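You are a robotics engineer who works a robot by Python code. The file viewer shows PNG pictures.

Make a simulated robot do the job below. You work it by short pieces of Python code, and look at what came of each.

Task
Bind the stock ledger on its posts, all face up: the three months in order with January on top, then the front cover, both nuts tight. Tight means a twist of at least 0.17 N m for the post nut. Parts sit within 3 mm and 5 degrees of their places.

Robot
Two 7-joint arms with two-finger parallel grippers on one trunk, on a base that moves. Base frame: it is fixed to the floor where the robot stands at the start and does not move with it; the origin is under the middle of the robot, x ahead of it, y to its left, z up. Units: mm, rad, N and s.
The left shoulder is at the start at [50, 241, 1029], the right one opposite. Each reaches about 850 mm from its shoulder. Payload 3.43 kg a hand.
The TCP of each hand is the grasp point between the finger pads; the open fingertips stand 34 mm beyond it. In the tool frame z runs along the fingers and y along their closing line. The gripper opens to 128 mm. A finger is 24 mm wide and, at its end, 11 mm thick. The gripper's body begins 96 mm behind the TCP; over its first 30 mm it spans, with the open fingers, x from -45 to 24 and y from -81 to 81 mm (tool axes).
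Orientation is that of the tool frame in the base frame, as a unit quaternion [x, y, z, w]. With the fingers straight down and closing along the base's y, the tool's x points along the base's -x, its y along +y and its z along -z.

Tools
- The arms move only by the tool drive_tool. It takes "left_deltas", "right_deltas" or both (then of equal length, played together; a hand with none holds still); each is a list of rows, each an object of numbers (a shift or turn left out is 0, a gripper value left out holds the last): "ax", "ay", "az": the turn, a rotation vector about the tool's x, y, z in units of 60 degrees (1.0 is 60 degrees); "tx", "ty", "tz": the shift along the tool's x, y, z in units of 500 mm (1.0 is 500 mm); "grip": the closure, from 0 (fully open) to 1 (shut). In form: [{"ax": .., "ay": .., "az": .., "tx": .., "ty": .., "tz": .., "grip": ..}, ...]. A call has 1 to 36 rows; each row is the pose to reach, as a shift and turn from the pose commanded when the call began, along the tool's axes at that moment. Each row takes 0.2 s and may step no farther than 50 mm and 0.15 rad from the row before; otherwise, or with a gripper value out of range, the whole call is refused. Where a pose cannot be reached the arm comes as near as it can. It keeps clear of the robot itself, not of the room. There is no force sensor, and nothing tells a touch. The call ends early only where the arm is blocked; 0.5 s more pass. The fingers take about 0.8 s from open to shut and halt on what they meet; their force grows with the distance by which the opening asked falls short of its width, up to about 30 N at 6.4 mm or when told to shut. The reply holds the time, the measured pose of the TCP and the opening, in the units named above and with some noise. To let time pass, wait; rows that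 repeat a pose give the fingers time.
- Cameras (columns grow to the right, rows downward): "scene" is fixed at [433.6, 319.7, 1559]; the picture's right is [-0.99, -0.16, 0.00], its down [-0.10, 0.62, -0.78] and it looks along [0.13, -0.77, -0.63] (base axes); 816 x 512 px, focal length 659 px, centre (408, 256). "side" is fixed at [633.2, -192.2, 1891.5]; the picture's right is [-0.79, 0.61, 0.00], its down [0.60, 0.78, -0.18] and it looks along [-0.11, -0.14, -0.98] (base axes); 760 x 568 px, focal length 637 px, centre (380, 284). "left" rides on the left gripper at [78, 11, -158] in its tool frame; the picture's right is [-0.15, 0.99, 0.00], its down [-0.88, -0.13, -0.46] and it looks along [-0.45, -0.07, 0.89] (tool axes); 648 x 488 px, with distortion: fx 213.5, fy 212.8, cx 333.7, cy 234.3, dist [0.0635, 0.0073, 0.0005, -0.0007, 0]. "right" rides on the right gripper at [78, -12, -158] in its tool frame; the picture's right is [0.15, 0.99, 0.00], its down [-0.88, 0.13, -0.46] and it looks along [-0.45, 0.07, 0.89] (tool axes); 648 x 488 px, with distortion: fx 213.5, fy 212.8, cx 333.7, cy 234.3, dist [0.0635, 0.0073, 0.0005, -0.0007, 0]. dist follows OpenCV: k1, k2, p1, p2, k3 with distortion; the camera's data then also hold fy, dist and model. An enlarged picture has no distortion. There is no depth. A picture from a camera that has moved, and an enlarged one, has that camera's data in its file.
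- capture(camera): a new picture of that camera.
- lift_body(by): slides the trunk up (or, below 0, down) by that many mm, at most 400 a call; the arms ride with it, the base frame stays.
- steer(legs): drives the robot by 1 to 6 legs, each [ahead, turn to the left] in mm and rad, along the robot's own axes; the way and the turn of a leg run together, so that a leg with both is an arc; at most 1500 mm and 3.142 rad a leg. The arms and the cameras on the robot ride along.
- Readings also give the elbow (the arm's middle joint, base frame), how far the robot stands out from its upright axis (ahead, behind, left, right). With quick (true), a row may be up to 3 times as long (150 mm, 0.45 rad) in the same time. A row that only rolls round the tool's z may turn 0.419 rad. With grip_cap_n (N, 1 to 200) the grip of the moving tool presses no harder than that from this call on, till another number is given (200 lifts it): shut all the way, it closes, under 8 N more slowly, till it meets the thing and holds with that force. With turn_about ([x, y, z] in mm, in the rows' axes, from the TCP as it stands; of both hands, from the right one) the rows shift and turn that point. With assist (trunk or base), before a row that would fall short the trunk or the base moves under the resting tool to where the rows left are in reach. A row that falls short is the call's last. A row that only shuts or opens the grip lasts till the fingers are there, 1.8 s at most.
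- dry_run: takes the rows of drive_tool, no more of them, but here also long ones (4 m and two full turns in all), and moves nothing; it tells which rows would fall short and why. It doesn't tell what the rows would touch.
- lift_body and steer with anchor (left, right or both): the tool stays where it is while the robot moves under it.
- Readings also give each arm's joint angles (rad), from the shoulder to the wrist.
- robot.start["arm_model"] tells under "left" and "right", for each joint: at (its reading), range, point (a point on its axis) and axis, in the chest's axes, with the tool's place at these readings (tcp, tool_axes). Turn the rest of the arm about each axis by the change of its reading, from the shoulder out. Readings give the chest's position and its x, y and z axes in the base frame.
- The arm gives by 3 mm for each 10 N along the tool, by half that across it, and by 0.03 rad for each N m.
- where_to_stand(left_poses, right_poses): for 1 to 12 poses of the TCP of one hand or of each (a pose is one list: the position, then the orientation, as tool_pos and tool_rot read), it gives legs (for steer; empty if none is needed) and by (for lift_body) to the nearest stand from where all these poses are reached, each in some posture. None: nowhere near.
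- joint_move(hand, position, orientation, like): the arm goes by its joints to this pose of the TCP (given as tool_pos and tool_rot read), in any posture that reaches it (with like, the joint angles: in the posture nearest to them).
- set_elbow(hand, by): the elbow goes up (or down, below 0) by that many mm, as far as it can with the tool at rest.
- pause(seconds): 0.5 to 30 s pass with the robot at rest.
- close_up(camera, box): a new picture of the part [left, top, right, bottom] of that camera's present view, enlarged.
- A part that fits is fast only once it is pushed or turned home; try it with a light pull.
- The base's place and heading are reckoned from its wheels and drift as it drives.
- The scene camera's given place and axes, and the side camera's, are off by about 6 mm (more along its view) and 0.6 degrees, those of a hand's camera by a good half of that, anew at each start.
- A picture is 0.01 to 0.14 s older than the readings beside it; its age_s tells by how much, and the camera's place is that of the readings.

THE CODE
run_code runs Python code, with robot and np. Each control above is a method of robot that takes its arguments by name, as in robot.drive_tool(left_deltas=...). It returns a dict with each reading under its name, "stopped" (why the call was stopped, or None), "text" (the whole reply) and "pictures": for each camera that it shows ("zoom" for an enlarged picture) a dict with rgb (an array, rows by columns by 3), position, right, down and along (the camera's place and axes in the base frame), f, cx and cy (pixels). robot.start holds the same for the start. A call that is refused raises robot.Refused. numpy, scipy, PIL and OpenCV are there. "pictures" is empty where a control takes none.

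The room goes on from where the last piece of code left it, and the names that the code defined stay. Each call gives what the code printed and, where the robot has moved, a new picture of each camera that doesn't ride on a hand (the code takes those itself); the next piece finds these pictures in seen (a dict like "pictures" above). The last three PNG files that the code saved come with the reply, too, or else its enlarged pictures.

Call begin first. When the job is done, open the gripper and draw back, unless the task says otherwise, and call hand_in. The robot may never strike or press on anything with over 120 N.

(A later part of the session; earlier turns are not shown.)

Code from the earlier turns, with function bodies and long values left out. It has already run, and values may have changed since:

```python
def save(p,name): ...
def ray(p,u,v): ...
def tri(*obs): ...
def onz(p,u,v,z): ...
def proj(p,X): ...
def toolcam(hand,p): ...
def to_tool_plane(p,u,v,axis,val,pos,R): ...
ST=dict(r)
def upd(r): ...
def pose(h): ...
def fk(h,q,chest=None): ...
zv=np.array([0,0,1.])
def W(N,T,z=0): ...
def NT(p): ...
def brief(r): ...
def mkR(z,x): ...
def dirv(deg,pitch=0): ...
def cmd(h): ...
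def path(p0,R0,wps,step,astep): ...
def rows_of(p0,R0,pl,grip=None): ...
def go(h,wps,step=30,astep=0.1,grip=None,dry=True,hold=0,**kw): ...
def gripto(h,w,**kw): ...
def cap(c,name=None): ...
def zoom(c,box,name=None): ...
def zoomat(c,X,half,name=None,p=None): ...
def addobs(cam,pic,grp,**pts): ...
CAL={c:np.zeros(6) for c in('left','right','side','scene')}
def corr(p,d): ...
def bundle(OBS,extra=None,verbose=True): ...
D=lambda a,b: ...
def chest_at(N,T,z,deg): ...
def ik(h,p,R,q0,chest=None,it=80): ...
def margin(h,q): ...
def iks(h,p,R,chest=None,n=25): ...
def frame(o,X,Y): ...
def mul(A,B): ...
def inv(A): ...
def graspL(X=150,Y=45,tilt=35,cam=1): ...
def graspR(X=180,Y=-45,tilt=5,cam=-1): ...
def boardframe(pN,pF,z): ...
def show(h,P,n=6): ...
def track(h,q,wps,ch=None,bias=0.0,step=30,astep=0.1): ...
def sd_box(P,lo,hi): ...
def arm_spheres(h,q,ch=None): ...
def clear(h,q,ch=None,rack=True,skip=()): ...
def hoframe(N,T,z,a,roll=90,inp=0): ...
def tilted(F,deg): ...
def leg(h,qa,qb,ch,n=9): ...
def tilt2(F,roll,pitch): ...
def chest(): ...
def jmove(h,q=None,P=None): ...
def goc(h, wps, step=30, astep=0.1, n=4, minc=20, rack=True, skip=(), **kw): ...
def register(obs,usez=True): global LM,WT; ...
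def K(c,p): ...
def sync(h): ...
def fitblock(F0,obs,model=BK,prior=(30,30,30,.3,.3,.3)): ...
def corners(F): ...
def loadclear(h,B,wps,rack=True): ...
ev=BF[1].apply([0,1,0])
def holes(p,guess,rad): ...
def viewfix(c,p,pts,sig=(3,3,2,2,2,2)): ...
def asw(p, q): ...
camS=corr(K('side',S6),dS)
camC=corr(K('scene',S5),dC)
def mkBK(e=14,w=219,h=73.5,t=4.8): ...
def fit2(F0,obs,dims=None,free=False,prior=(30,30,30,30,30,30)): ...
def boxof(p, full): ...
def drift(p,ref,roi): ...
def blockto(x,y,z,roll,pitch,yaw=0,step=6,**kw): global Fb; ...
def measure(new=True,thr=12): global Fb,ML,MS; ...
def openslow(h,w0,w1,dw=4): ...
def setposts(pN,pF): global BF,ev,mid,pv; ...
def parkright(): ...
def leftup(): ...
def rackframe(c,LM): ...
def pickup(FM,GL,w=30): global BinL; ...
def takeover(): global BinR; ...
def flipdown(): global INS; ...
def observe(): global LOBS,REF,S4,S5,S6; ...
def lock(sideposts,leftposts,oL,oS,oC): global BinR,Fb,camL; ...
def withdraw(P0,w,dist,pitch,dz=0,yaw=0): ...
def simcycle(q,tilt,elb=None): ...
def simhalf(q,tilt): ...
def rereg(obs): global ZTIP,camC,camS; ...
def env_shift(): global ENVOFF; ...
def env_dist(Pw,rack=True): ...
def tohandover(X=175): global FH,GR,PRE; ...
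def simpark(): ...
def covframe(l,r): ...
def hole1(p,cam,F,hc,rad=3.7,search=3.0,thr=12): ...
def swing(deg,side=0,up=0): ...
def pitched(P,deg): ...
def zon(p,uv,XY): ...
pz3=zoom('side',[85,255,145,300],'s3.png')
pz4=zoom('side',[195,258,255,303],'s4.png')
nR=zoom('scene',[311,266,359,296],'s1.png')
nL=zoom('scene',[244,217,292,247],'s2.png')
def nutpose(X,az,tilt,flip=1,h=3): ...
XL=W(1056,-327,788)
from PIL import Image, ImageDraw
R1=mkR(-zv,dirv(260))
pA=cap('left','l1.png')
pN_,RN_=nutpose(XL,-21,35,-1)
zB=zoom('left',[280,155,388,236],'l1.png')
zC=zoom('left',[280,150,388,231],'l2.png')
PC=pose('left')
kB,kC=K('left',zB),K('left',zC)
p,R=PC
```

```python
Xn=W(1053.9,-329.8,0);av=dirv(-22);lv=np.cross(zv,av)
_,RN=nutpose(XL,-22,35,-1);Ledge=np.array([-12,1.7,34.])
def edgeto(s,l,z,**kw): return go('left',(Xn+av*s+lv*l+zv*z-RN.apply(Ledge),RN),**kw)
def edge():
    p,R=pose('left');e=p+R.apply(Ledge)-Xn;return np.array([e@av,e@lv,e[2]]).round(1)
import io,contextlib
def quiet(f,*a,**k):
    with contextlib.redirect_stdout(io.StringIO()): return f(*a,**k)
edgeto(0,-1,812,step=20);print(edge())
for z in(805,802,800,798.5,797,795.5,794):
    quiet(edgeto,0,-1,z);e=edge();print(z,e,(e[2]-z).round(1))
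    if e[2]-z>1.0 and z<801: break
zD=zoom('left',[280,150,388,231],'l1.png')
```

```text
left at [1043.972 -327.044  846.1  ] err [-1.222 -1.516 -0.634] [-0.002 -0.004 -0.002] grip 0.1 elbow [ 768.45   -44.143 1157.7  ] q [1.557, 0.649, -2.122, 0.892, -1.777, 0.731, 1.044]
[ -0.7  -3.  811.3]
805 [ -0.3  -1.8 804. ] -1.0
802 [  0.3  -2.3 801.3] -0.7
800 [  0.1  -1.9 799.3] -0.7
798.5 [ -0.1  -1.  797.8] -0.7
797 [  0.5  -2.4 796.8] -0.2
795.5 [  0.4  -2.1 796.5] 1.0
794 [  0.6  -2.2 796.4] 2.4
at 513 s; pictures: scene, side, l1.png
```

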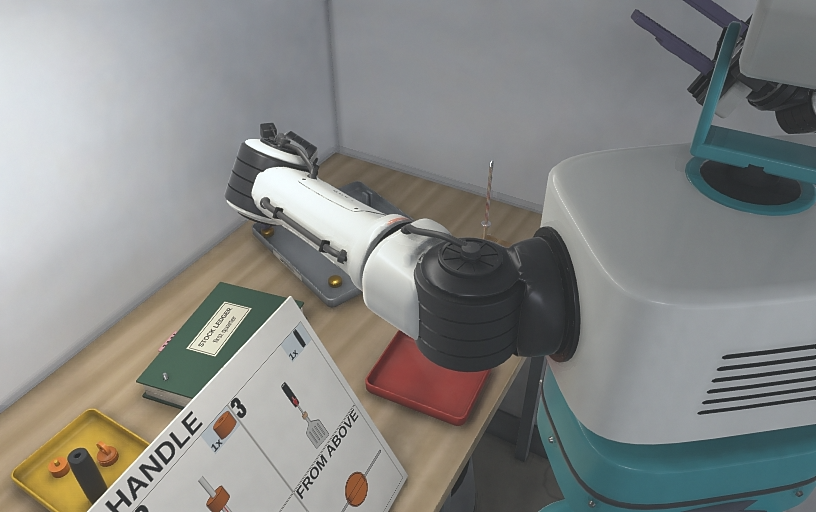

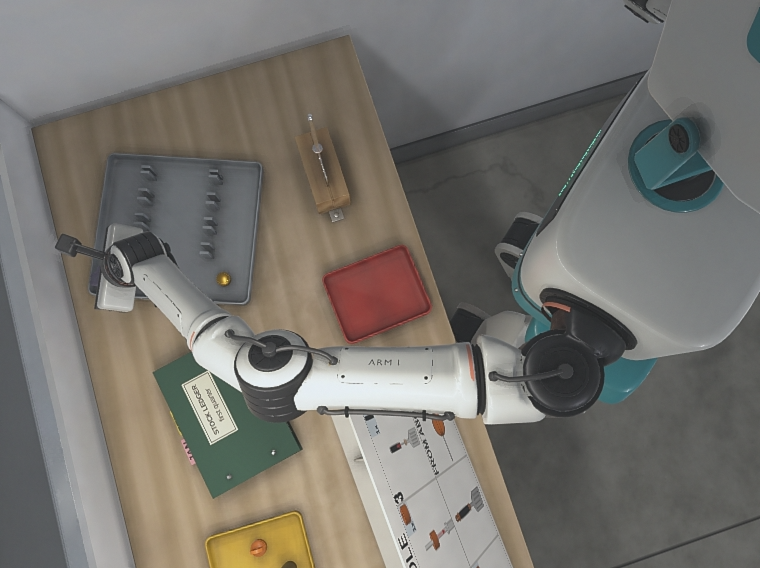

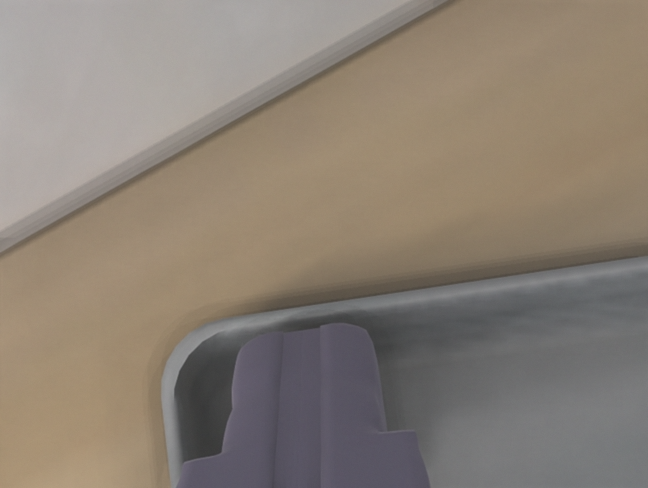

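```python
quiet(edgeto,0,-1,802);quiet(edgeto,12.5,0,801);print(edge())
for z in(797,794.5,792.5):
    quiet(edgeto,12.5,0,z);print(z,edge())
quiet(edgeto,0,-3,792.5,step=3);print(edge())
sD=zoom('scene',[244,217,304,255],'s1.png')
quiet(edgeto,-25,-12,792.5,step=4);print(edge())
sE=zoom('scene',[244,217,304,255],'s2.png')
quiet(edgeto,-24,-12,812,step=8);quiet(edgeto,-75,-12,815,step=20)
zE=zoom('left',[280,150,388,231],'l1.png')
```

```text
[ 11.5  -1.3 800.6]
797 [ 12.6  -1.6 796. ]
794.5 [ 11.6  -0.5 795. ]
792.5 [ 11.5  -0.5 794.9]
[  0.4  -4.7 795. ]
[-23.3 -12.9 795.4]
at 520 s; pictures: scene, side, s1.png, s2.png, l1.png
```

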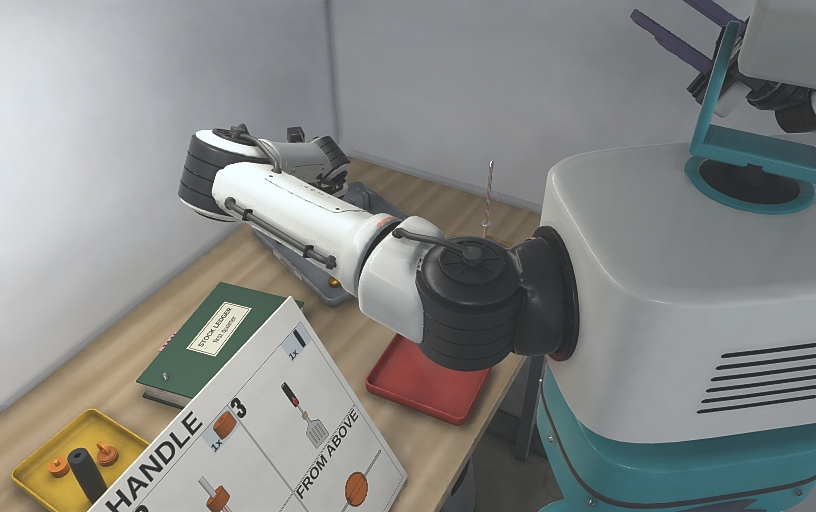

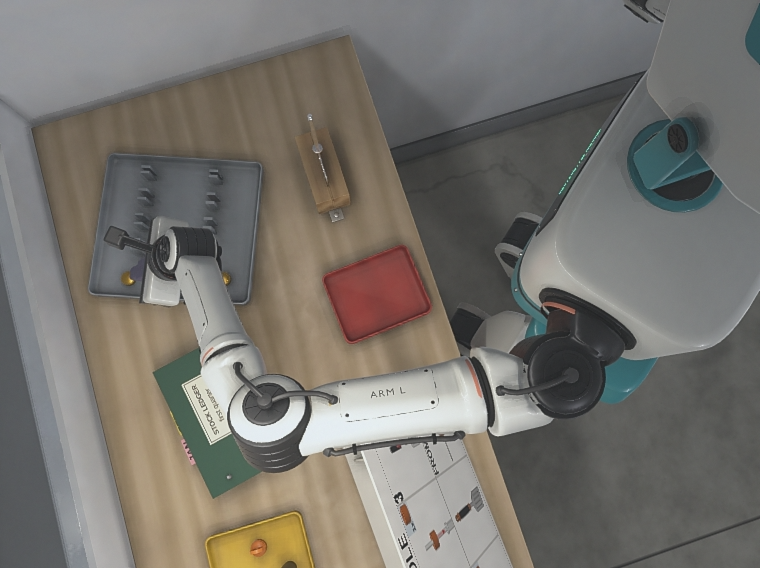

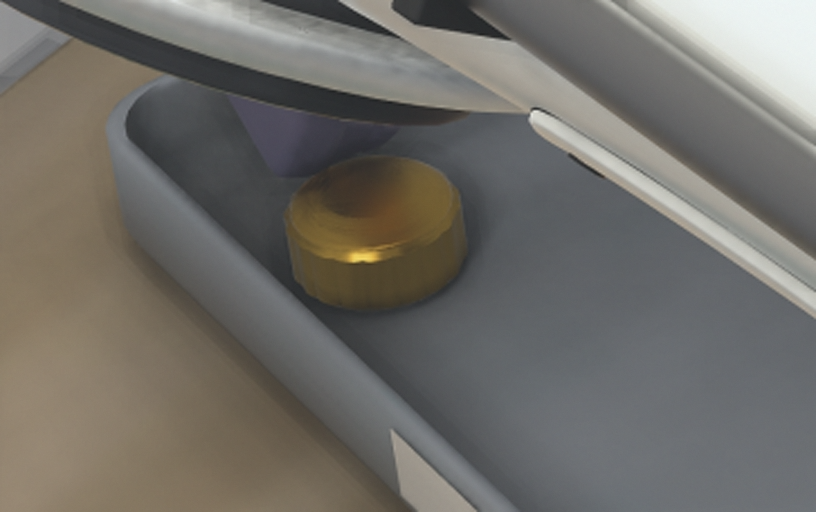

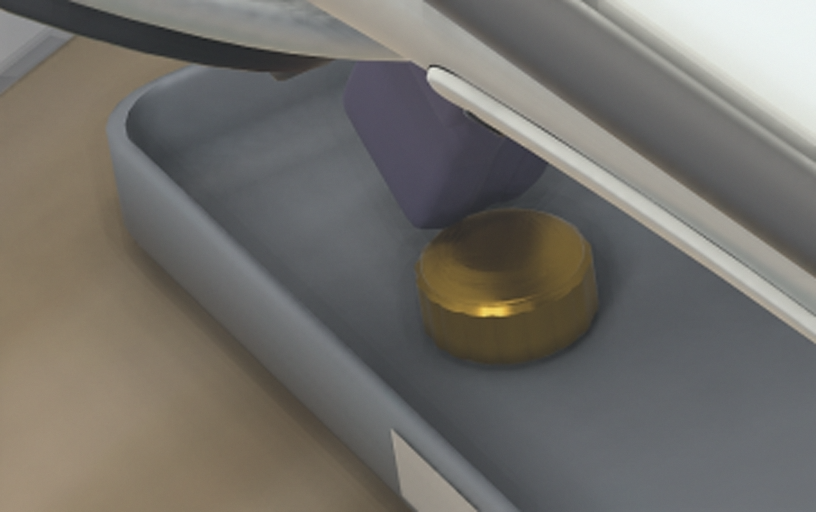

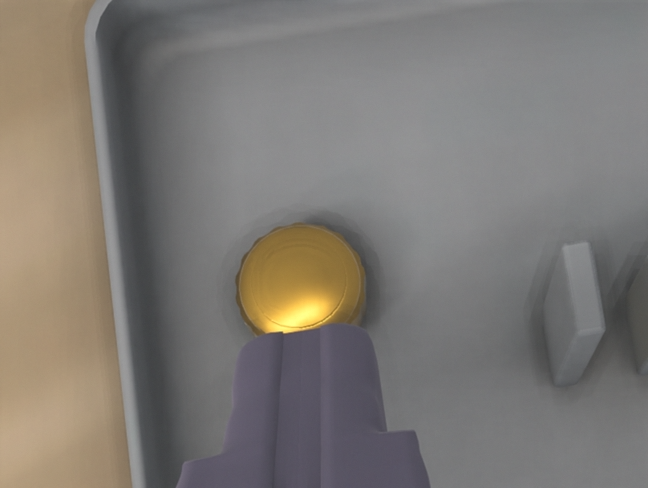

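```python
kE=K('left',zE);Xn2=onz(kE,299.5,280,795);print(NT(Xn2),(Xn2-Xn)@av,(Xn2-Xn)@lv)
Xn=Xn2*np.array([1,1,0])
_,RN=nutpose(XL,-22,28,-1)
gripto('left',37)
edgeto(-12,0,815,step=15);print(edge())
zF=zoom('left',[270,150,398,246],'l1.png')
```

```text
[1016.005 -324.424  795.   ] -37.14936179109502 -9.21103870507396
left width 37.0 None
left at [1000.482 -316.207  851.4  ] err [-0.058  0.135  0.746] [-0.    -0.001  0.005] grip 37.0 elbow [ 777.122  -19.446 1172.3  ] q [1.602, 0.719, -2.07, 1.065, -1.761, 0.873, 1.051]
[-12.2   0.2 815.7]
at 523 s; pictures: scene, side, l1.png
```

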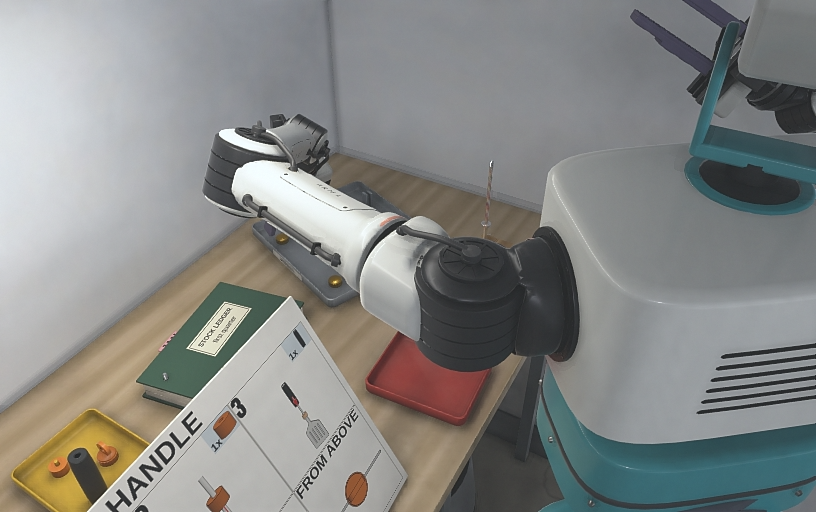

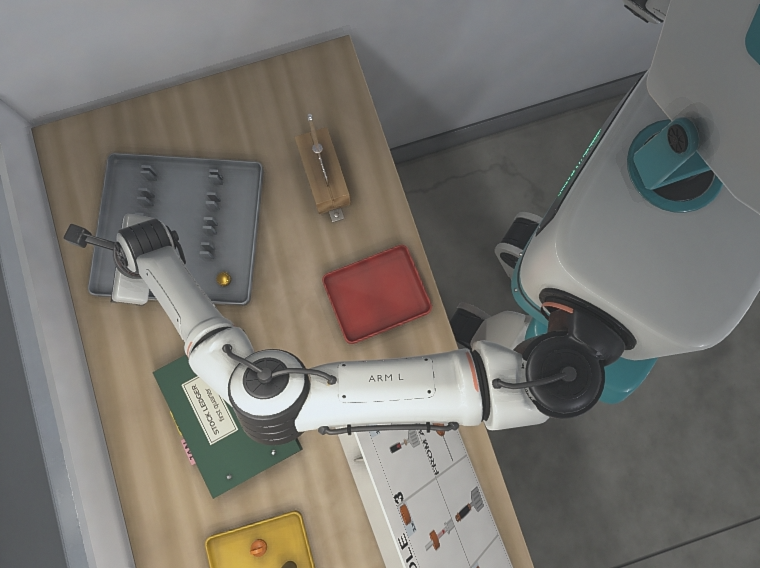

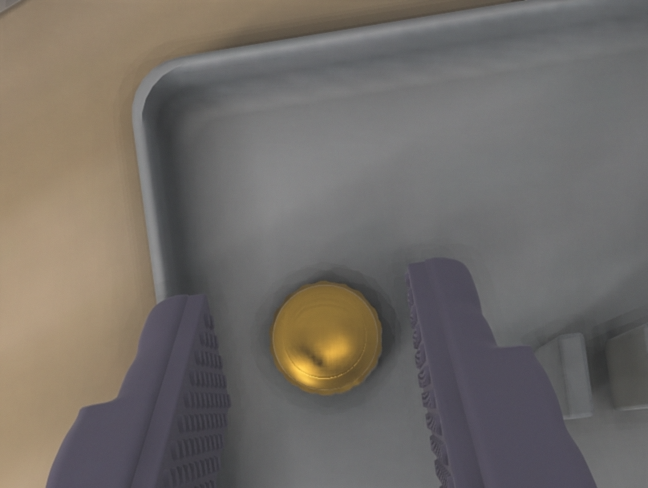

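```python
gripto('left',33)
for z in(802,794,789,786.5):
    quiet(edgeto,-4,-1,z,step=8);print(z,edge())
zG=zoom('left',[270,150,398,246],'l1.png')
sG=zoom('scene',[254,222,314,260],'s1.png')
```

```text
left width 33.2 None
802 [ -4.6  -3.6 801.6]
794 [ -5.2  -2.1 794. ]
789 [ -5.6  -0.8 787.8]
786.5 [ -4.5  -1.4 787.3]
at 526 s; pictures: scene, side, l1.png, s1.png
```

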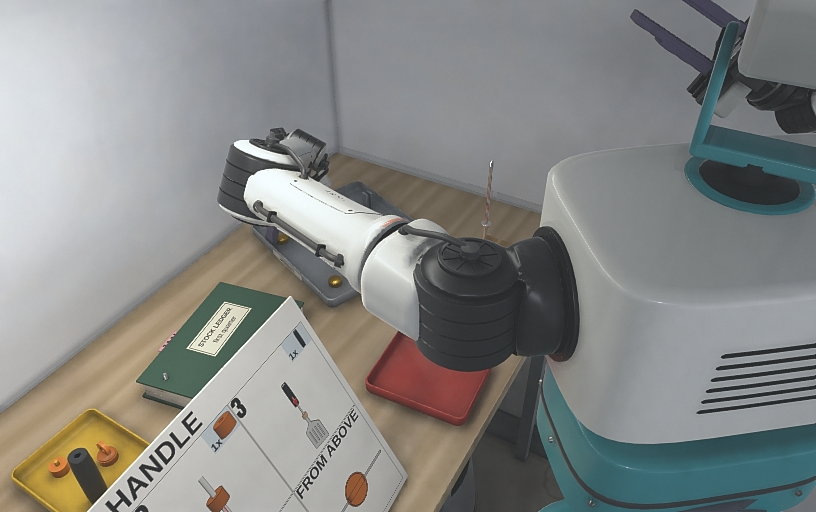

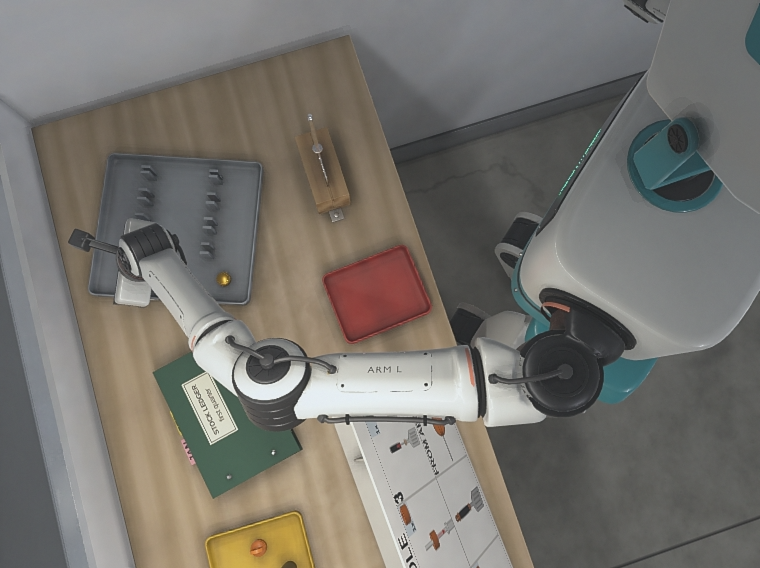

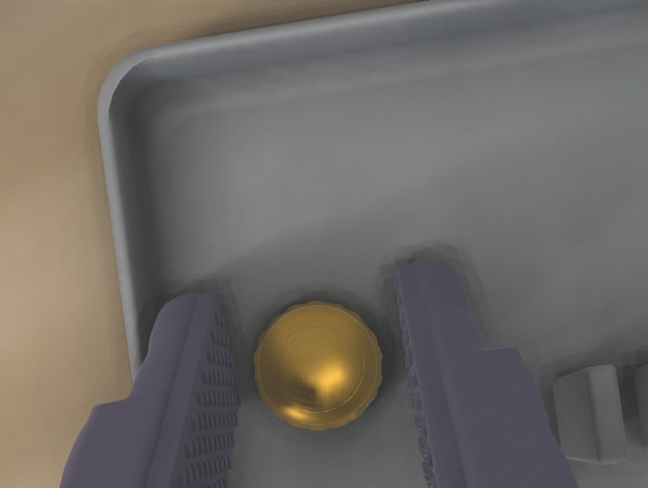

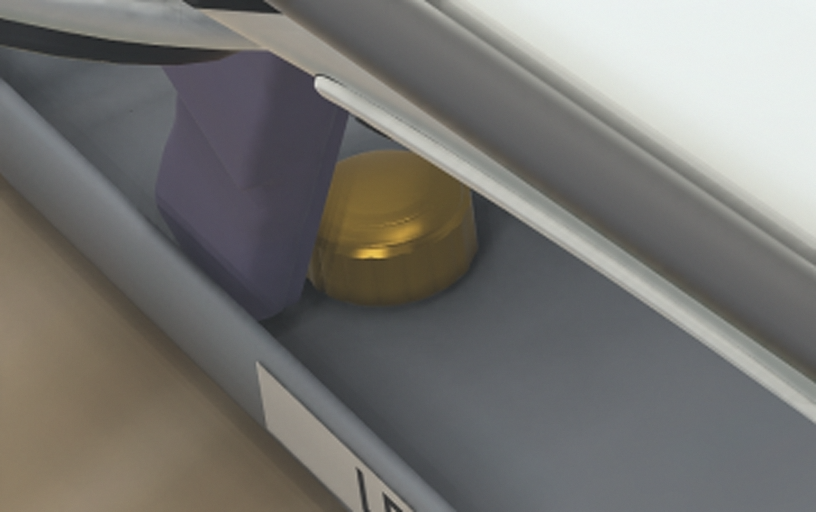

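```python
quiet(edgeto,-4,-1,787.3)
gripto('left',0,grip_cap_n=20);upd(robot.pause(seconds=1.2));print(ST['left_grip_width'],edge())
PG=pose('left');zH=zoom('left',[270,150,398,246],'l1.png')
edgeto(-8,-1,830,step=10);zI=zoom('left',[270,150,398,246],'l2.png')
```

```text
left width 24.2 None
24.2 [ -4.   -2.4 787.1]
left at [1003.6  -319.03  865.5 ] err [-0.274 -0.262 -0.154] [-0.001 -0.003  0.005] grip 24.2 elbow [ 775.297  -23.59  1175.9  ] q [1.618, 0.719, -2.046, 1.052, -1.749, 0.904, 1.018]
at 531 s; pictures: scene, side, l1.png, l2.png
```

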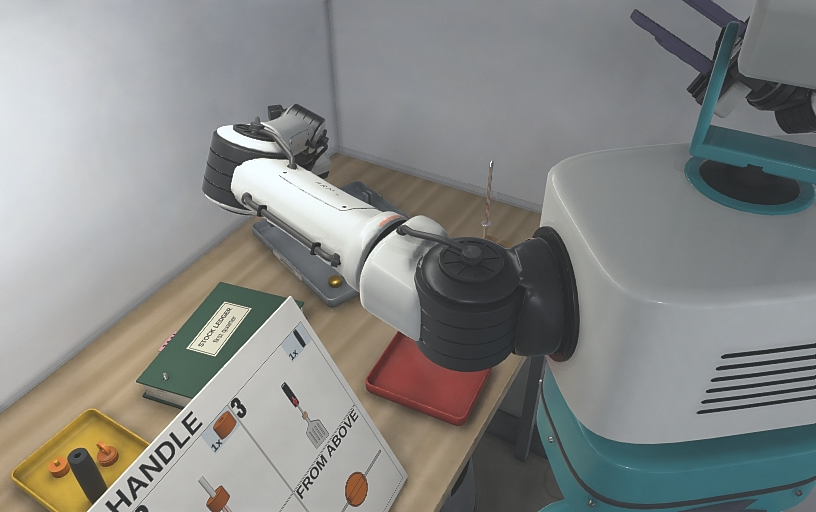

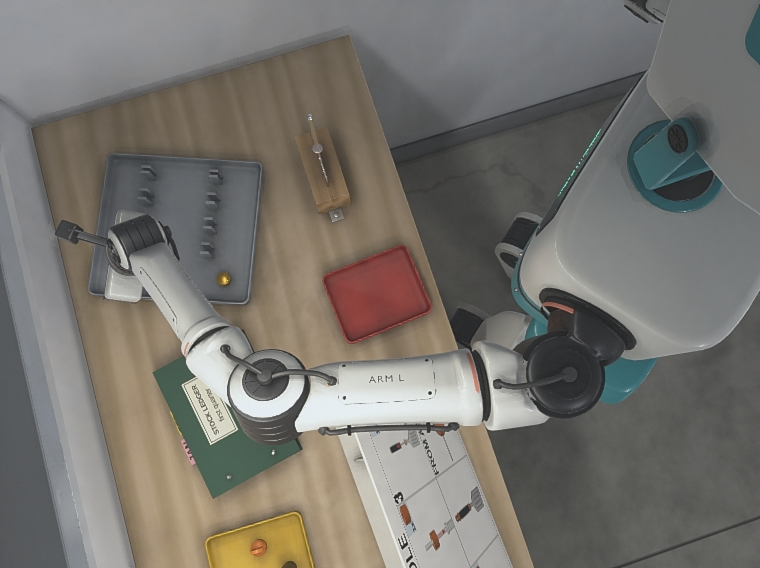

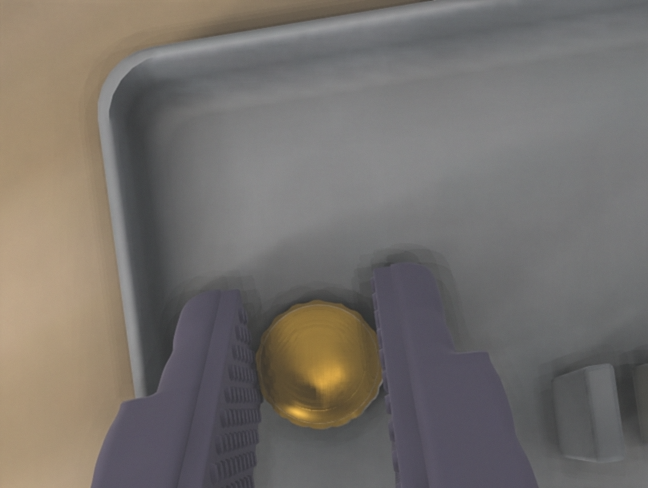

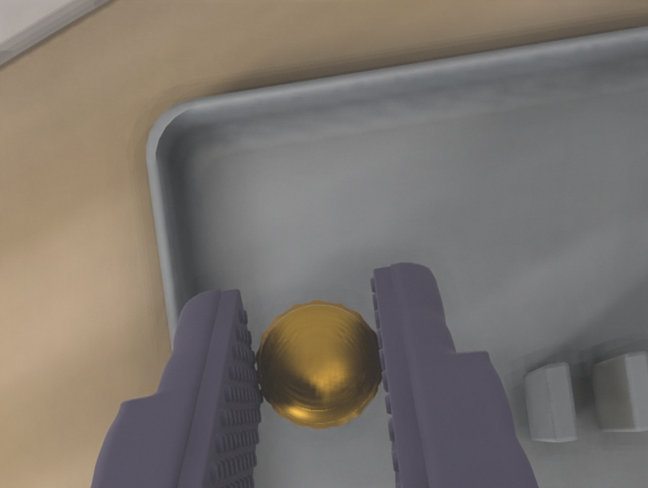

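```python
q0=np.array(ST['left_joint angles'])
for az in(-22,0,-45):
    _,Rr=nutpose(XL,az,28,-1)
    p1=W(990,-310,880)-RN.apply(Ledge);p2=W(910,-55,880)-Rr.apply(Ledge);p3=p2-zv*62
    qs=track('left',q0,[(p1,RN),(p2,Rr),(p3,Rr)])
    print(az,qs[-1].round(2),min(clear('left',q,None,False) for q in qs),NT(fk('left',qs[-1])[2][3]),min(margin('left',q) for q in qs))
```

```text
-22 [ 1.92  1.71 -2.27  2.05 -2.24  1.02  1.1 ] (22, 'sign', 'fore') [ 706.931  260.597 1151.228] 0.2926191540109677
0 [ 1.89  1.54 -2.28  2.04 -2.27  1.2   1.63] (27, 'sign', 'fore') [ 737.435  222.102 1168.311] 0.2829550152015097
-45 [ 1.93  1.82 -2.24  1.97 -1.98  0.86  0.43] (20, 'sign', 'fore') [ 685.731  280.637 1140.602] 0.3297619482557006
at 531 s; pictures: none, as the robot has not moved
```

```python
sd=asw(seen['side'],camS)
for uv in[(153,373),(240,329),(299,450),(213,497)]: print(NT(onz(sd,*uv,816)))
for spot in[(925,-90),(940,-85),(770,-150),(900,-170)]:
  for az in(-22,10,40):
    _,Rr=nutpose(XL,az,28,-1);zt=818 if spot[1]>-100 else 781
    p1=W(990,-310,880)-RN.apply(Ledge);p2=W(*spot,880)-Rr.apply(Ledge);p3=p2-zv*(880-zt)
    qs=track('left',q0,[(p1,RN),(p2,Rr),(p3,Rr)])
    if qs is None: print(spot,az,None);continue
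    print(spot,az,qs[-1].round(2),min(clear('left',q,None,False) for q in qs),NT(fk('left',qs[-1])[2][3]),round(min(margin('left',q) for q in qs),2))
ch25=chest_at(254,-56,1173,-25)
for spot in[(925,-90,850),(940,-85,850),(770,-150,815),(900,-170,815)]:
    qs=track('left',np.array([1.765,0.845,-2.152,1.388,-1.349,1.175,-2.073]),[(W(*spot),mkR(-zv,-ev))],ch25)
    print(spot,None if qs is None else (qs[-1].round(2),min(clear('left',q,ch25,False) for q in qs)))
```

```text
[1006.834 -145.869  816.   ]
[ 849.75  -170.803  816.   ]
[813.687  48.992 816.   ]
[965.748  75.288 816.   ]
(925, -90) -22 [ 1.88  1.55 -2.26  1.97 -2.2   0.98  1.18] (41, 'sign', 'fore') [ 735.967  224.32  1167.583] 0.31
(925, -90) 10 [ 1.84  1.32 -2.25  1.9  -2.17  1.24  1.85] (51, 'sign', 'fore') [ 767.475  162.183 1185.373] 0.32
(925, -90) 40 [ 1.78  1.12 -2.2   1.7  -1.94  1.41  2.28] (79, 'sign', 'fore') [ 783.009  102.248 1192.648] 0.36
(940, -85) -22 [ 1.88  1.55 -2.25  1.91 -2.17  0.96  1.13] (47, 'sign', 'elbow') [ 736.006  224.265 1167.691] 0.31
(940, -85) 10 [ 1.84  1.33 -2.25  1.86 -2.15  1.22  1.8 ] (58, 'sign', 'fore') [ 766.631  164.463 1184.799] 0.32
(940, -85) 40 [ 1.78  1.13 -2.2   1.65 -1.94  1.39  2.23] (84, 'sign', 'fore') [ 782.741  104.135 1191.982] 0.36
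(770, -150) -22 [ 1.69  1.21 -2.32  2.3  -2.52  1.2   1.93] (-8, 'sign', 'fore') [ 777.996  129.437 1173.885] 0.08
(770, -150) 10 [ 1.67  0.96 -2.25  2.17 -2.23  1.42  2.47] (33, 'sign', 'fore') [ 787.498   53.065 1179.108] 0.22
(770, -150) 40 [ 1.65  0.83 -2.18  1.96 -1.92  1.5   2.82] (64, 'sign', 'fore') [ 784.854   12.497 1178.863] 0.19
(900, -170) -22 [ 1.72  1.22 -2.25  1.88 -2.27  0.94  1.52] (38, 'sign', 'fore') [ 777.046  132.905 1178.706] 0.31
(900, -170) 10 [ 1.69  1.01 -2.22  1.76 -2.12  1.2   2.06] (62, 'sign', 'fore') [ 787.078   67.348 1182.682] 0.34
(900, -170) 40 [ 1.64  0.84 -2.17  1.52 -1.87  1.37  2.39] (77, 'sign', 'upper') [ 785.133   14.491 1177.356] 0.4
(925, -90, 850) (array([ 1.59,  0.37, -2.05,  0.78, -1.21,  1.26, -2.18]), (52, 'sign', 'elbow'))
(940, -85, 850) (array([ 1.57,  0.33, -2.04,  0.65, -1.19,  1.29, -2.26]), (44, 'sign', 'elbow'))
(770, -150, 815) (array([ 1.66,  0.39, -2.12,  1.44, -1.4 ,  1.08, -1.56]), (33, 'sign', 'fore'))
(900, -170, 815) (array([ 1.48,  0.11, -2.03,  0.51, -1.2 ,  1.26, -2.17]), (19, 'sign', 'elbow'))
at 531 s; pictures: none, as the robot has not moved
```

```python
_,Rr=nutpose(XL,30,28,-1)
goc('left',[(W(990,-310,880)-RN.apply(Ledge),RN),(W(900,-65,880)-Rr.apply(Ledge),Rr),(W(900,-65,835)-Rr.apply(Ledge),Rr)],step=25,rack=False,minc=25)
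RN=Rr;Xn=W(900,-65,0);av=dirv(30);lv=np.cross(zv,av)
zJ=zoom('left',[270,150,398,246],'l1.png')
for z in(827,824,822,820.5,819,817.5):
    quiet(edgeto,0,0,z,step=8);e=edge();print(z,e,round(e[2]-z,1))
    if e[2]-z>1.3 and z<823: break
zK=zoom('left',[270,150,398,246],'l2.png')
```

```text
left at [892.973 -65.816 870.6  ] err [-1.529  0.395 -0.054] grip 24.2 elbow [ 768.65   155.305 1186.6  ] q [1.843, 1.304, -2.19, 1.941, -2.059, 1.47, 2.152] worst (57, 'sign', 'fore')
827 [  0.4  -1.5 826.2] -0.8
824 [ -1.6  -0.8 823.7] -0.3
822 [  0.1  -0.1 821.9] -0.1
820.5 [ -0.2  -0.1 821.8] 1.3
819 [ -0.3  -0.1 821.8] 2.8
at 538 s; pictures: scene, side, l1.png, l2.png
```

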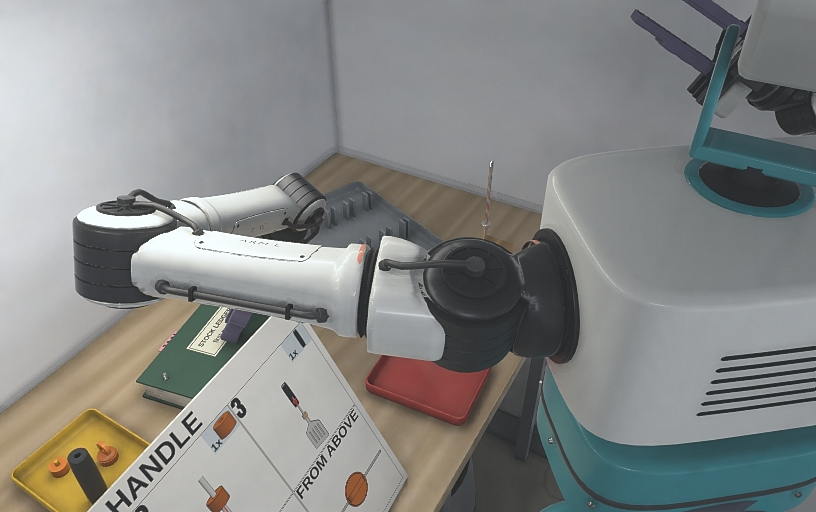

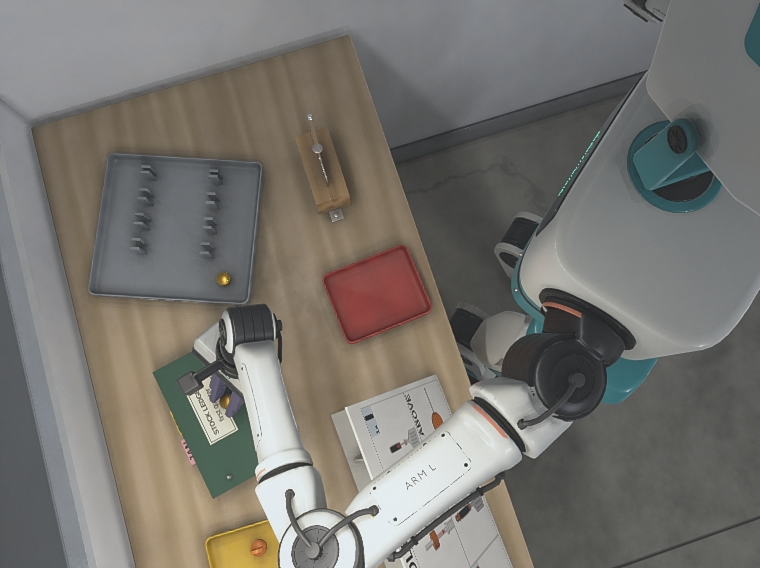

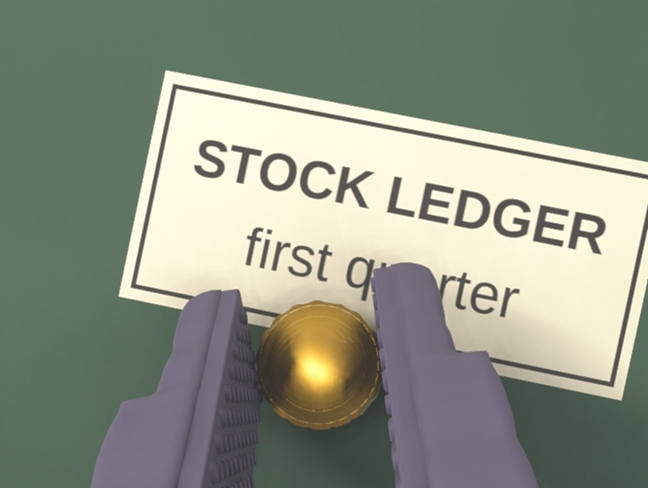

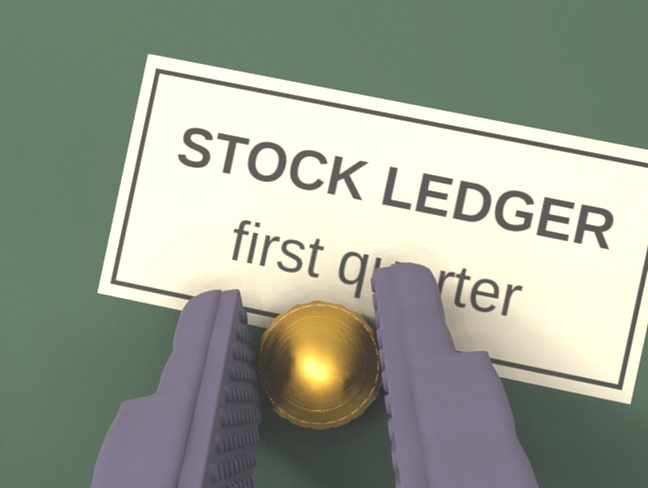

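```python
quiet(edgeto,0,0,821.5)
openslow('left',24,40,4)
edgeto(-10,0,850,step=10);zL=zoom('left',[270,150,398,246],'l1.png')
edgeto(-10,0,900,step=25)
Rv=mkR(-zv,dirv(-22))
goc('left',[(W(857,-268,900),Rv)],step=30,rack=False)
zM=zoom('left',[270,140,398,236],'l2.png')
print(proj(K('left',zM),W(856.6,-268.9,795)))
```

```text
left width 40.2 None [895.153 -65.683 856.7  ]
left at [886.783 -69.911 885.2  ] err [ 0.941  1.3   -0.454] [0.001 0.    0.003] grip 40.2 elbow [ 767.556  159.904 1185.6  ] q [1.85, 1.309, -2.154, 1.976, -2.051, 1.52, 2.164]
left at [886.24  -71.376 935.3  ] err [ 0.398 -0.164 -0.354] [-0.001  0.     0.002] grip 40.2 elbow [ 762.135  171.352 1194.8  ] q [1.936, 1.344, -2.072, 2.004, -1.986, 1.648, 2.089]
left at [ 856.846 -268.937  900.1  ] err [-0.154 -0.937  0.1  ] grip 40.2 elbow [ 784.194   15.185 1198.1  ] q [1.688, 0.853, -1.892, 1.358, -1.445, 1.365, 1.0] worst (91, 'sign', 'upper')
[[314.813 275.742]]
at 546 s; pictures: scene, side, l1.png, l2.png
```

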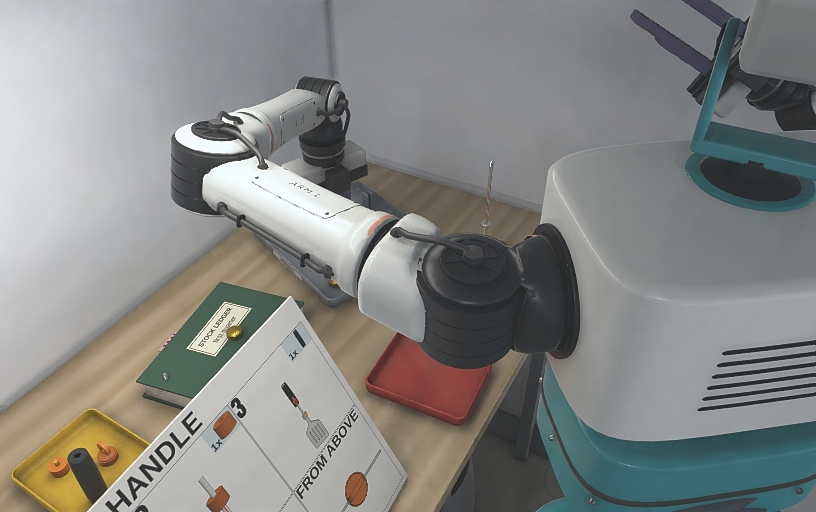

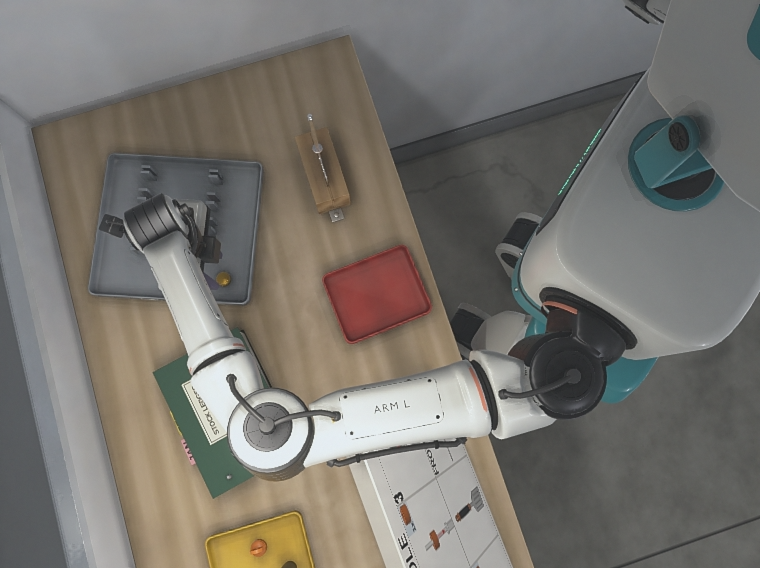

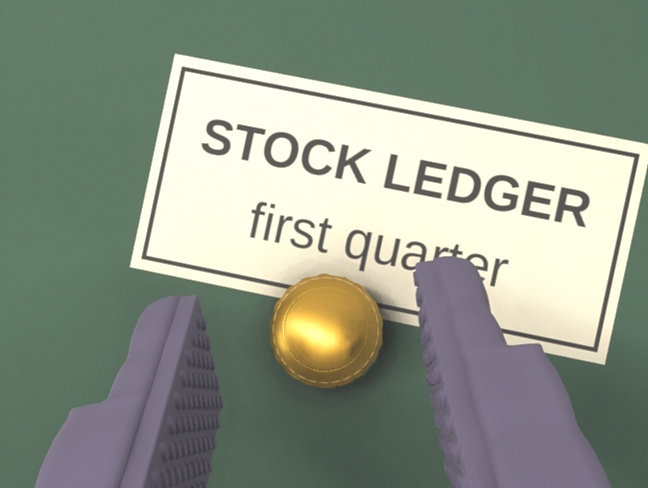

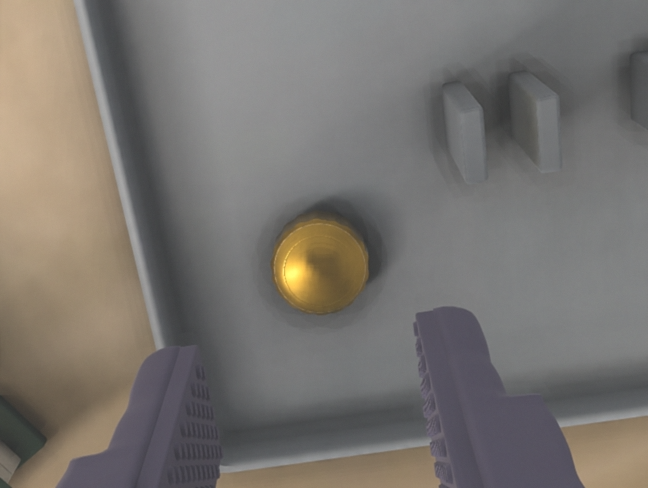

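```python
import cv2
from scipy import ndimage as ndi
NBOX=[280,165,388,246]
def nutpix(p,near=None,dbg=None):
    im=cv2.GaussianBlur(p['rgb'].astype(np.float32),(0,0),1.2);r_,g_,b_=im[...,0],im[...,1],im[...,2]
    s=(r_-b_)/(r_+b_+1);m=(s>0.30)&(r_>g_*1.0)
    m=ndi.binary_opening(ndi.binary_fill_holes(ndi.binary_closing(m,iterations=2)),iterations=3);lab,n=ndi.label(m)
    cs=[(np.array(ndi.center_of_mass(lab==i))[::-1],(lab==i).sum(),i) for i in range(1,n+1) if 2000<(lab==i).sum()<30000]
    c,a,i=min(cs,key=lambda t:np.linalg.norm(t[0]-(near if near is not None else (324,244))))
    pts=np.argwhere(lab==i)[:,::-1].astype(np.int32);h=cv2.convexHull(pts);M=cv2.moments(h);c=np.array([M['m10'],M['m01']])/M['m00']
    if dbg:
        o=p['rgb'].copy();cv2.polylines(o,[h],True,(255,0,0),1);cv2.circle(o,tuple(int(round(x)) for x in c),2,(255,0,0),-1);Image.fromarray(o).save(dbg)
    return c,M['m00']
c,a=nutpix(zM);XRn=onz(K('left',zM),*c,787);print(c,a,NT(XRn))
obsR=[]
for k,az in enumerate((-22,-112,-202)):
    quiet(go,'left',(XRn*[1,1,0]+zv*842,mkR(-zv,dirv(az))),step=20,astep=0.3)
    for j in range(2):
        z=zoom('left',NBOX);c,a=nutpix(z,dbg='l%d.png'%k);P=pose('left');X=onz(K('left',z),*c,787);obsR.append((P,X,c,z))
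        print(az,c.round(1),a,NT(X),NT(P[0]),P[1].inv().apply(X-P[0]),ST['left_joint angles'])
```

```text
[318.063 264.811] 6378.0 [ 856.583 -269.829  787.   ]
-22 [304.7 266.3] 12876.5 [ 855.31  -269.592  787.   ] [ 857.506 -270.507  842.4  ] [-2.483  0.026 55.395] [1.628, 0.813, -1.972, 1.316, -1.438, 1.236, 0.995]
-22 [304.8 266.4] 12938.0 [ 855.275 -269.61   787.   ] [ 857.506 -270.507  842.4  ] [-2.508  0.056 55.395] [1.628, 0.813, -1.972, 1.316, -1.438, 1.236, 0.995]
-112 [306.2 278.4] 13388.5 [ 857.937 -267.95   787.   ] [ 857.623 -269.935  842.1  ] [-1.912  0.361 55.102] [1.583, 0.822, -1.904, 1.309, -1.475, 1.262, -0.579]
-112 [306.2 278.5] 13331.5 [ 857.952 -267.935  787.   ] [ 857.623 -269.935  842.1  ] [-1.93   0.354 55.102] [1.583, 0.822, -1.904, 1.309, -1.475, 1.262, -0.579]
-202 [323.8 278.6] 13415.5 [ 856.782 -270.323  787.   ] [ 857.157 -270.418  841.9  ] [ 0.524  0.009 54.899] [1.571, 0.831, -1.874, 1.318, -1.494, 1.276, -2.147]
-202 [324.1 278.9] 13245.5 [ 856.864 -270.313  787.   ] [ 857.157 -270.418  841.9  ] [ 0.453  0.049 54.899] [1.571, 0.831, -1.874, 1.318, -1.494, 1.276, -2.147]
at 550 s; pictures: scene, side, l0.png, l1.png, l2.png
```

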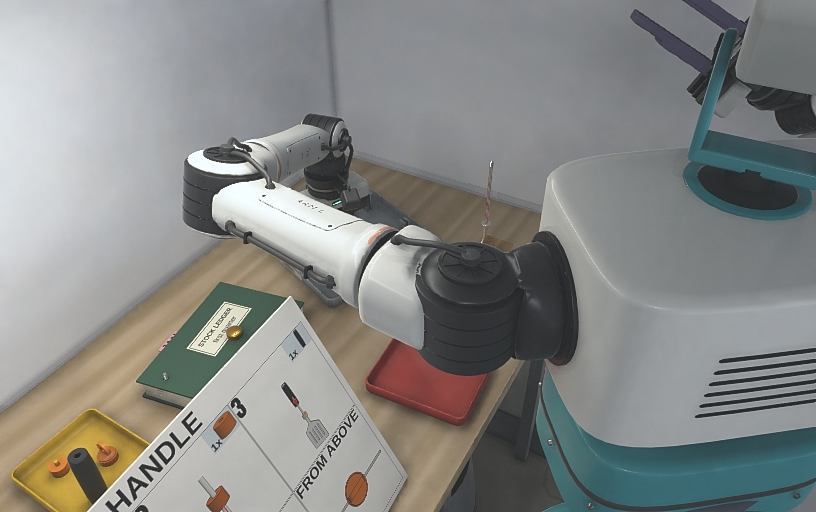

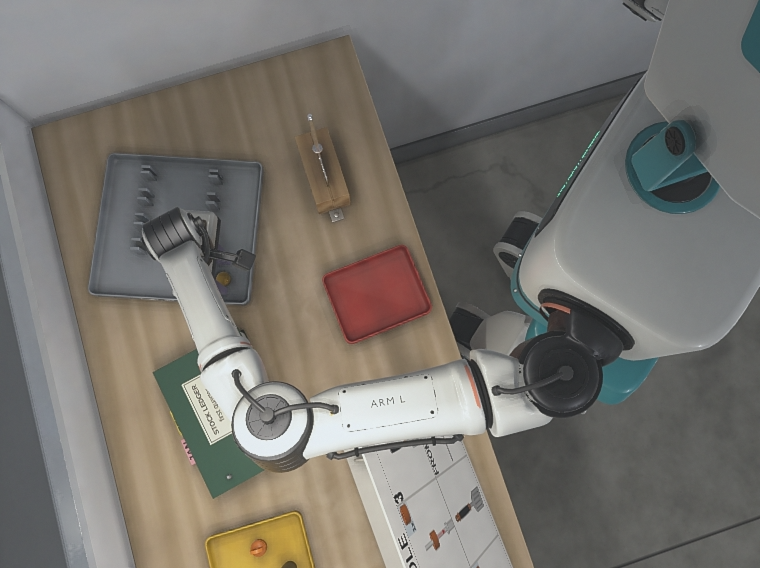

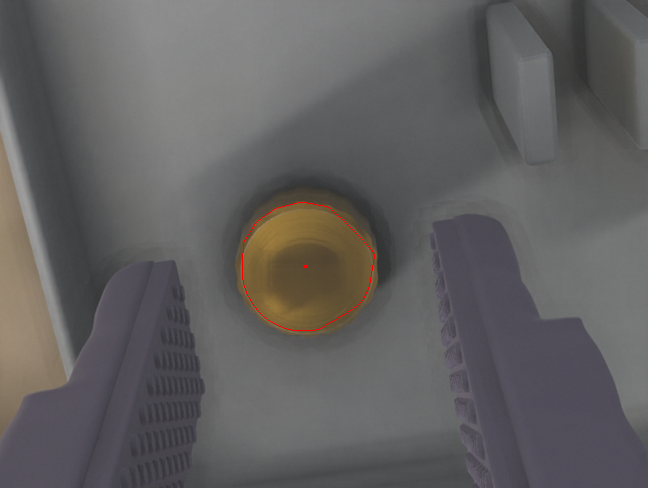

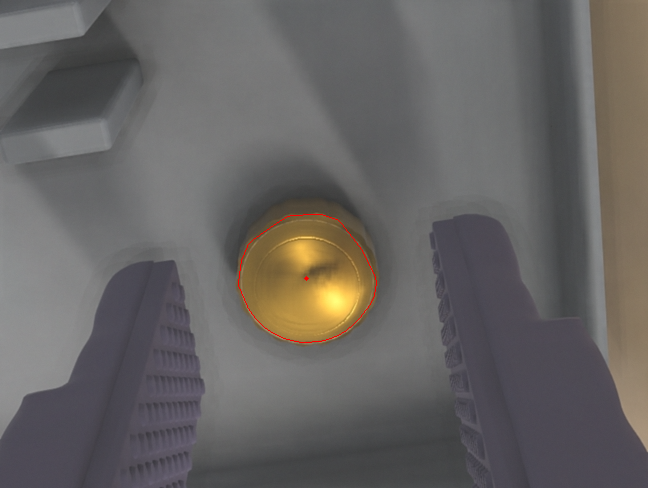

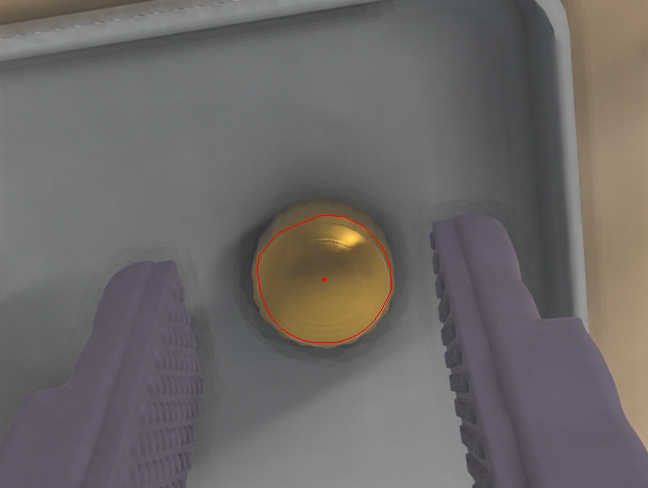

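```python
def nutpix(p,near=None,dbg=None,th=0.12):
    im=cv2.GaussianBlur(p['rgb'].astype(np.float32),(0,0),1.0);r_,g_,b_=im[...,0],im[...,1],im[...,2]
    s=(r_-b_)/(r_+b_+1);m=(s>th)&(r_>g_*1.0)
    m=ndi.binary_opening(ndi.binary_fill_holes(ndi.binary_closing(m,iterations=2)),iterations=3);lab,n=ndi.label(m)
    cs=[(np.array(ndi.center_of_mass(lab==i))[::-1],(lab==i).sum(),i) for i in range(1,n+1) if 2000<(lab==i).sum()<30000]
    c,a,i=min(cs,key=lambda t:np.linalg.norm(t[0]-(near if near is not None else (324,244))))
    pts=np.argwhere(lab==i)[:,::-1].astype(np.int32);h=cv2.convexHull(pts);M=cv2.moments(h);c=np.array([M['m10'],M['m01']])/M['m00']
    if dbg:
        o=p['rgb'].copy();cv2.polylines(o,[h],True,(255,0,0),1);cv2.circle(o,tuple(int(round(x)) for x in c),2,(255,0,0),-1);Image.fromarray(o).save(dbg)
    return c,M['m00']
A=[];b=[]
for k,(P,X,c,z) in enumerate(obsR[::2]):
    c,a=nutpix(z,dbg='l%d.png'%k);X=onz(K('left',z),*c,786.5);print(c.round(1),a,NT(X),P[1].inv().apply(X-P[0]),NT(P[1].apply([0,0,1])))
    Rm=P[1].as_matrix()[:2,:2];A.append(np.hstack([np.eye(2),Rm]));b.append(X[:2])
sol=np.linalg.lstsq(np.vstack(A),np.concatenate(b),rcond=None)[0];print(NT([*sol[:2],0]),sol[2:],np.vstack(A)@sol-np.concatenate(b))
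```

```text
[306.1 264.5] 16135.0 [ 855.311 -269.882  786.5  ] [-2.373  0.294 55.895] [ 0.002 -0.    -1.   ]
[307.2 273.7] 16223.0 [ 857.44  -268.447  786.5  ] [-1.263  0.632 55.602] [-0.001  0.001 -1.   ]
[322.9 274.5] 16500.0 [ 856.213 -270.159  786.5  ] [ 1.114 -0.056 55.397] [ 0.002 -0.002 -1.   ]
[ 856.147 -269.739    0.   ] [-0.876 -0.207] [ 0.32   0.593 -0.912 -0.272  0.592 -0.32 ]
at 550 s; pictures: l0.png, l1.png, l2.png
```

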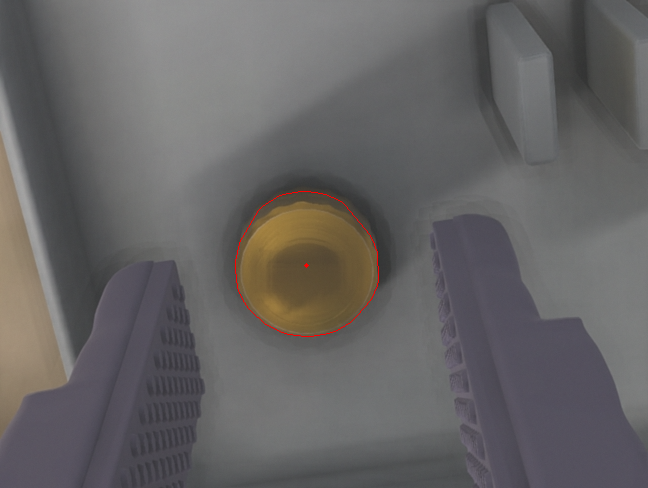

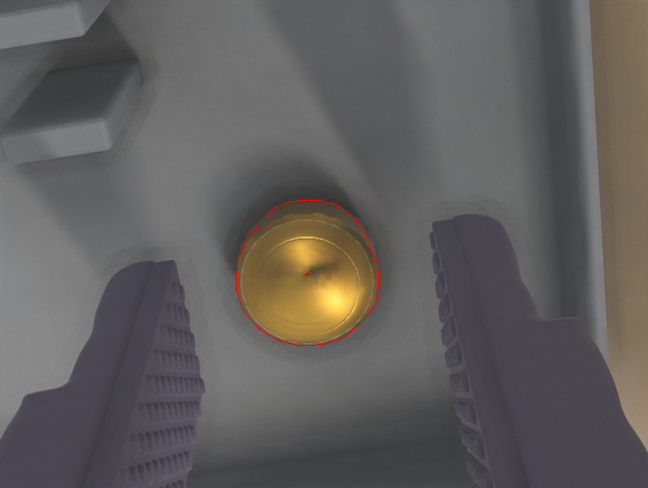

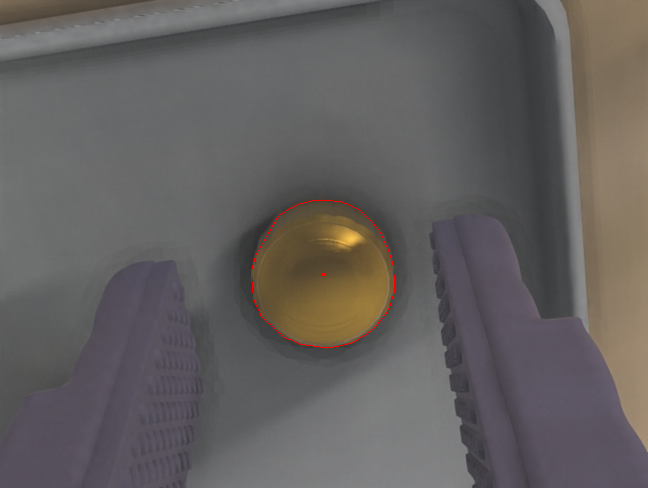

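```python
print(CAL)
for (P,X,c,z) in obsR[::2]:
    Ri=P[1].inv()
    for zz in (z,K('left',z)):
        print(Ri.apply(np.array(zz['position'])-P[0]),Ri.apply(zz['right']),Ri.apply(zz['along']),zz['f'],zz['cx'],zz['cy'])
```

```text
{'left': array([ 1.024, -1.333, -0.585, -1.397,  1.31 ,  5.141]), 'right': array([ 0.,  0.,  0.,  0.,  0., -0.]), 'side': array([  0.12 ,   5.053,  10.52 ,   1.21 ,   1.147, -10.671]), 'scene': array([ -2.837,  -1.546,   7.001,  -7.84 , -16.642, -15.31 ])}
[  75.2     12.808 -158.369] [-0.143  0.99  -0.   ] [-0.452 -0.065  0.89 ] 1285.9 322.0 416.4
[  76.491   14.03  -158.282] [-0.147  0.989 -0.004] [-0.453 -0.064  0.889] 1285.9 322.0 416.4
[  77.46    13.35  -157.039] [-0.145  0.989 -0.   ] [-0.452 -0.066  0.89 ] 1285.9 322.0 416.4
[  78.749   14.574 -156.952] [-0.149  0.989 -0.004] [-0.453 -0.065  0.889] 1285.9 322.0 416.4
[  80.051    9.931 -157.419] [-0.148  0.989 -0.001] [-0.45  -0.066  0.891] 1285.9 322.0 416.4
[  81.337   11.159 -157.335] [-0.152  0.988 -0.004] [-0.451 -0.065  0.89 ] 1285.9 322.0 416.4
at 550 s; pictures: none, as the robot has not moved
```

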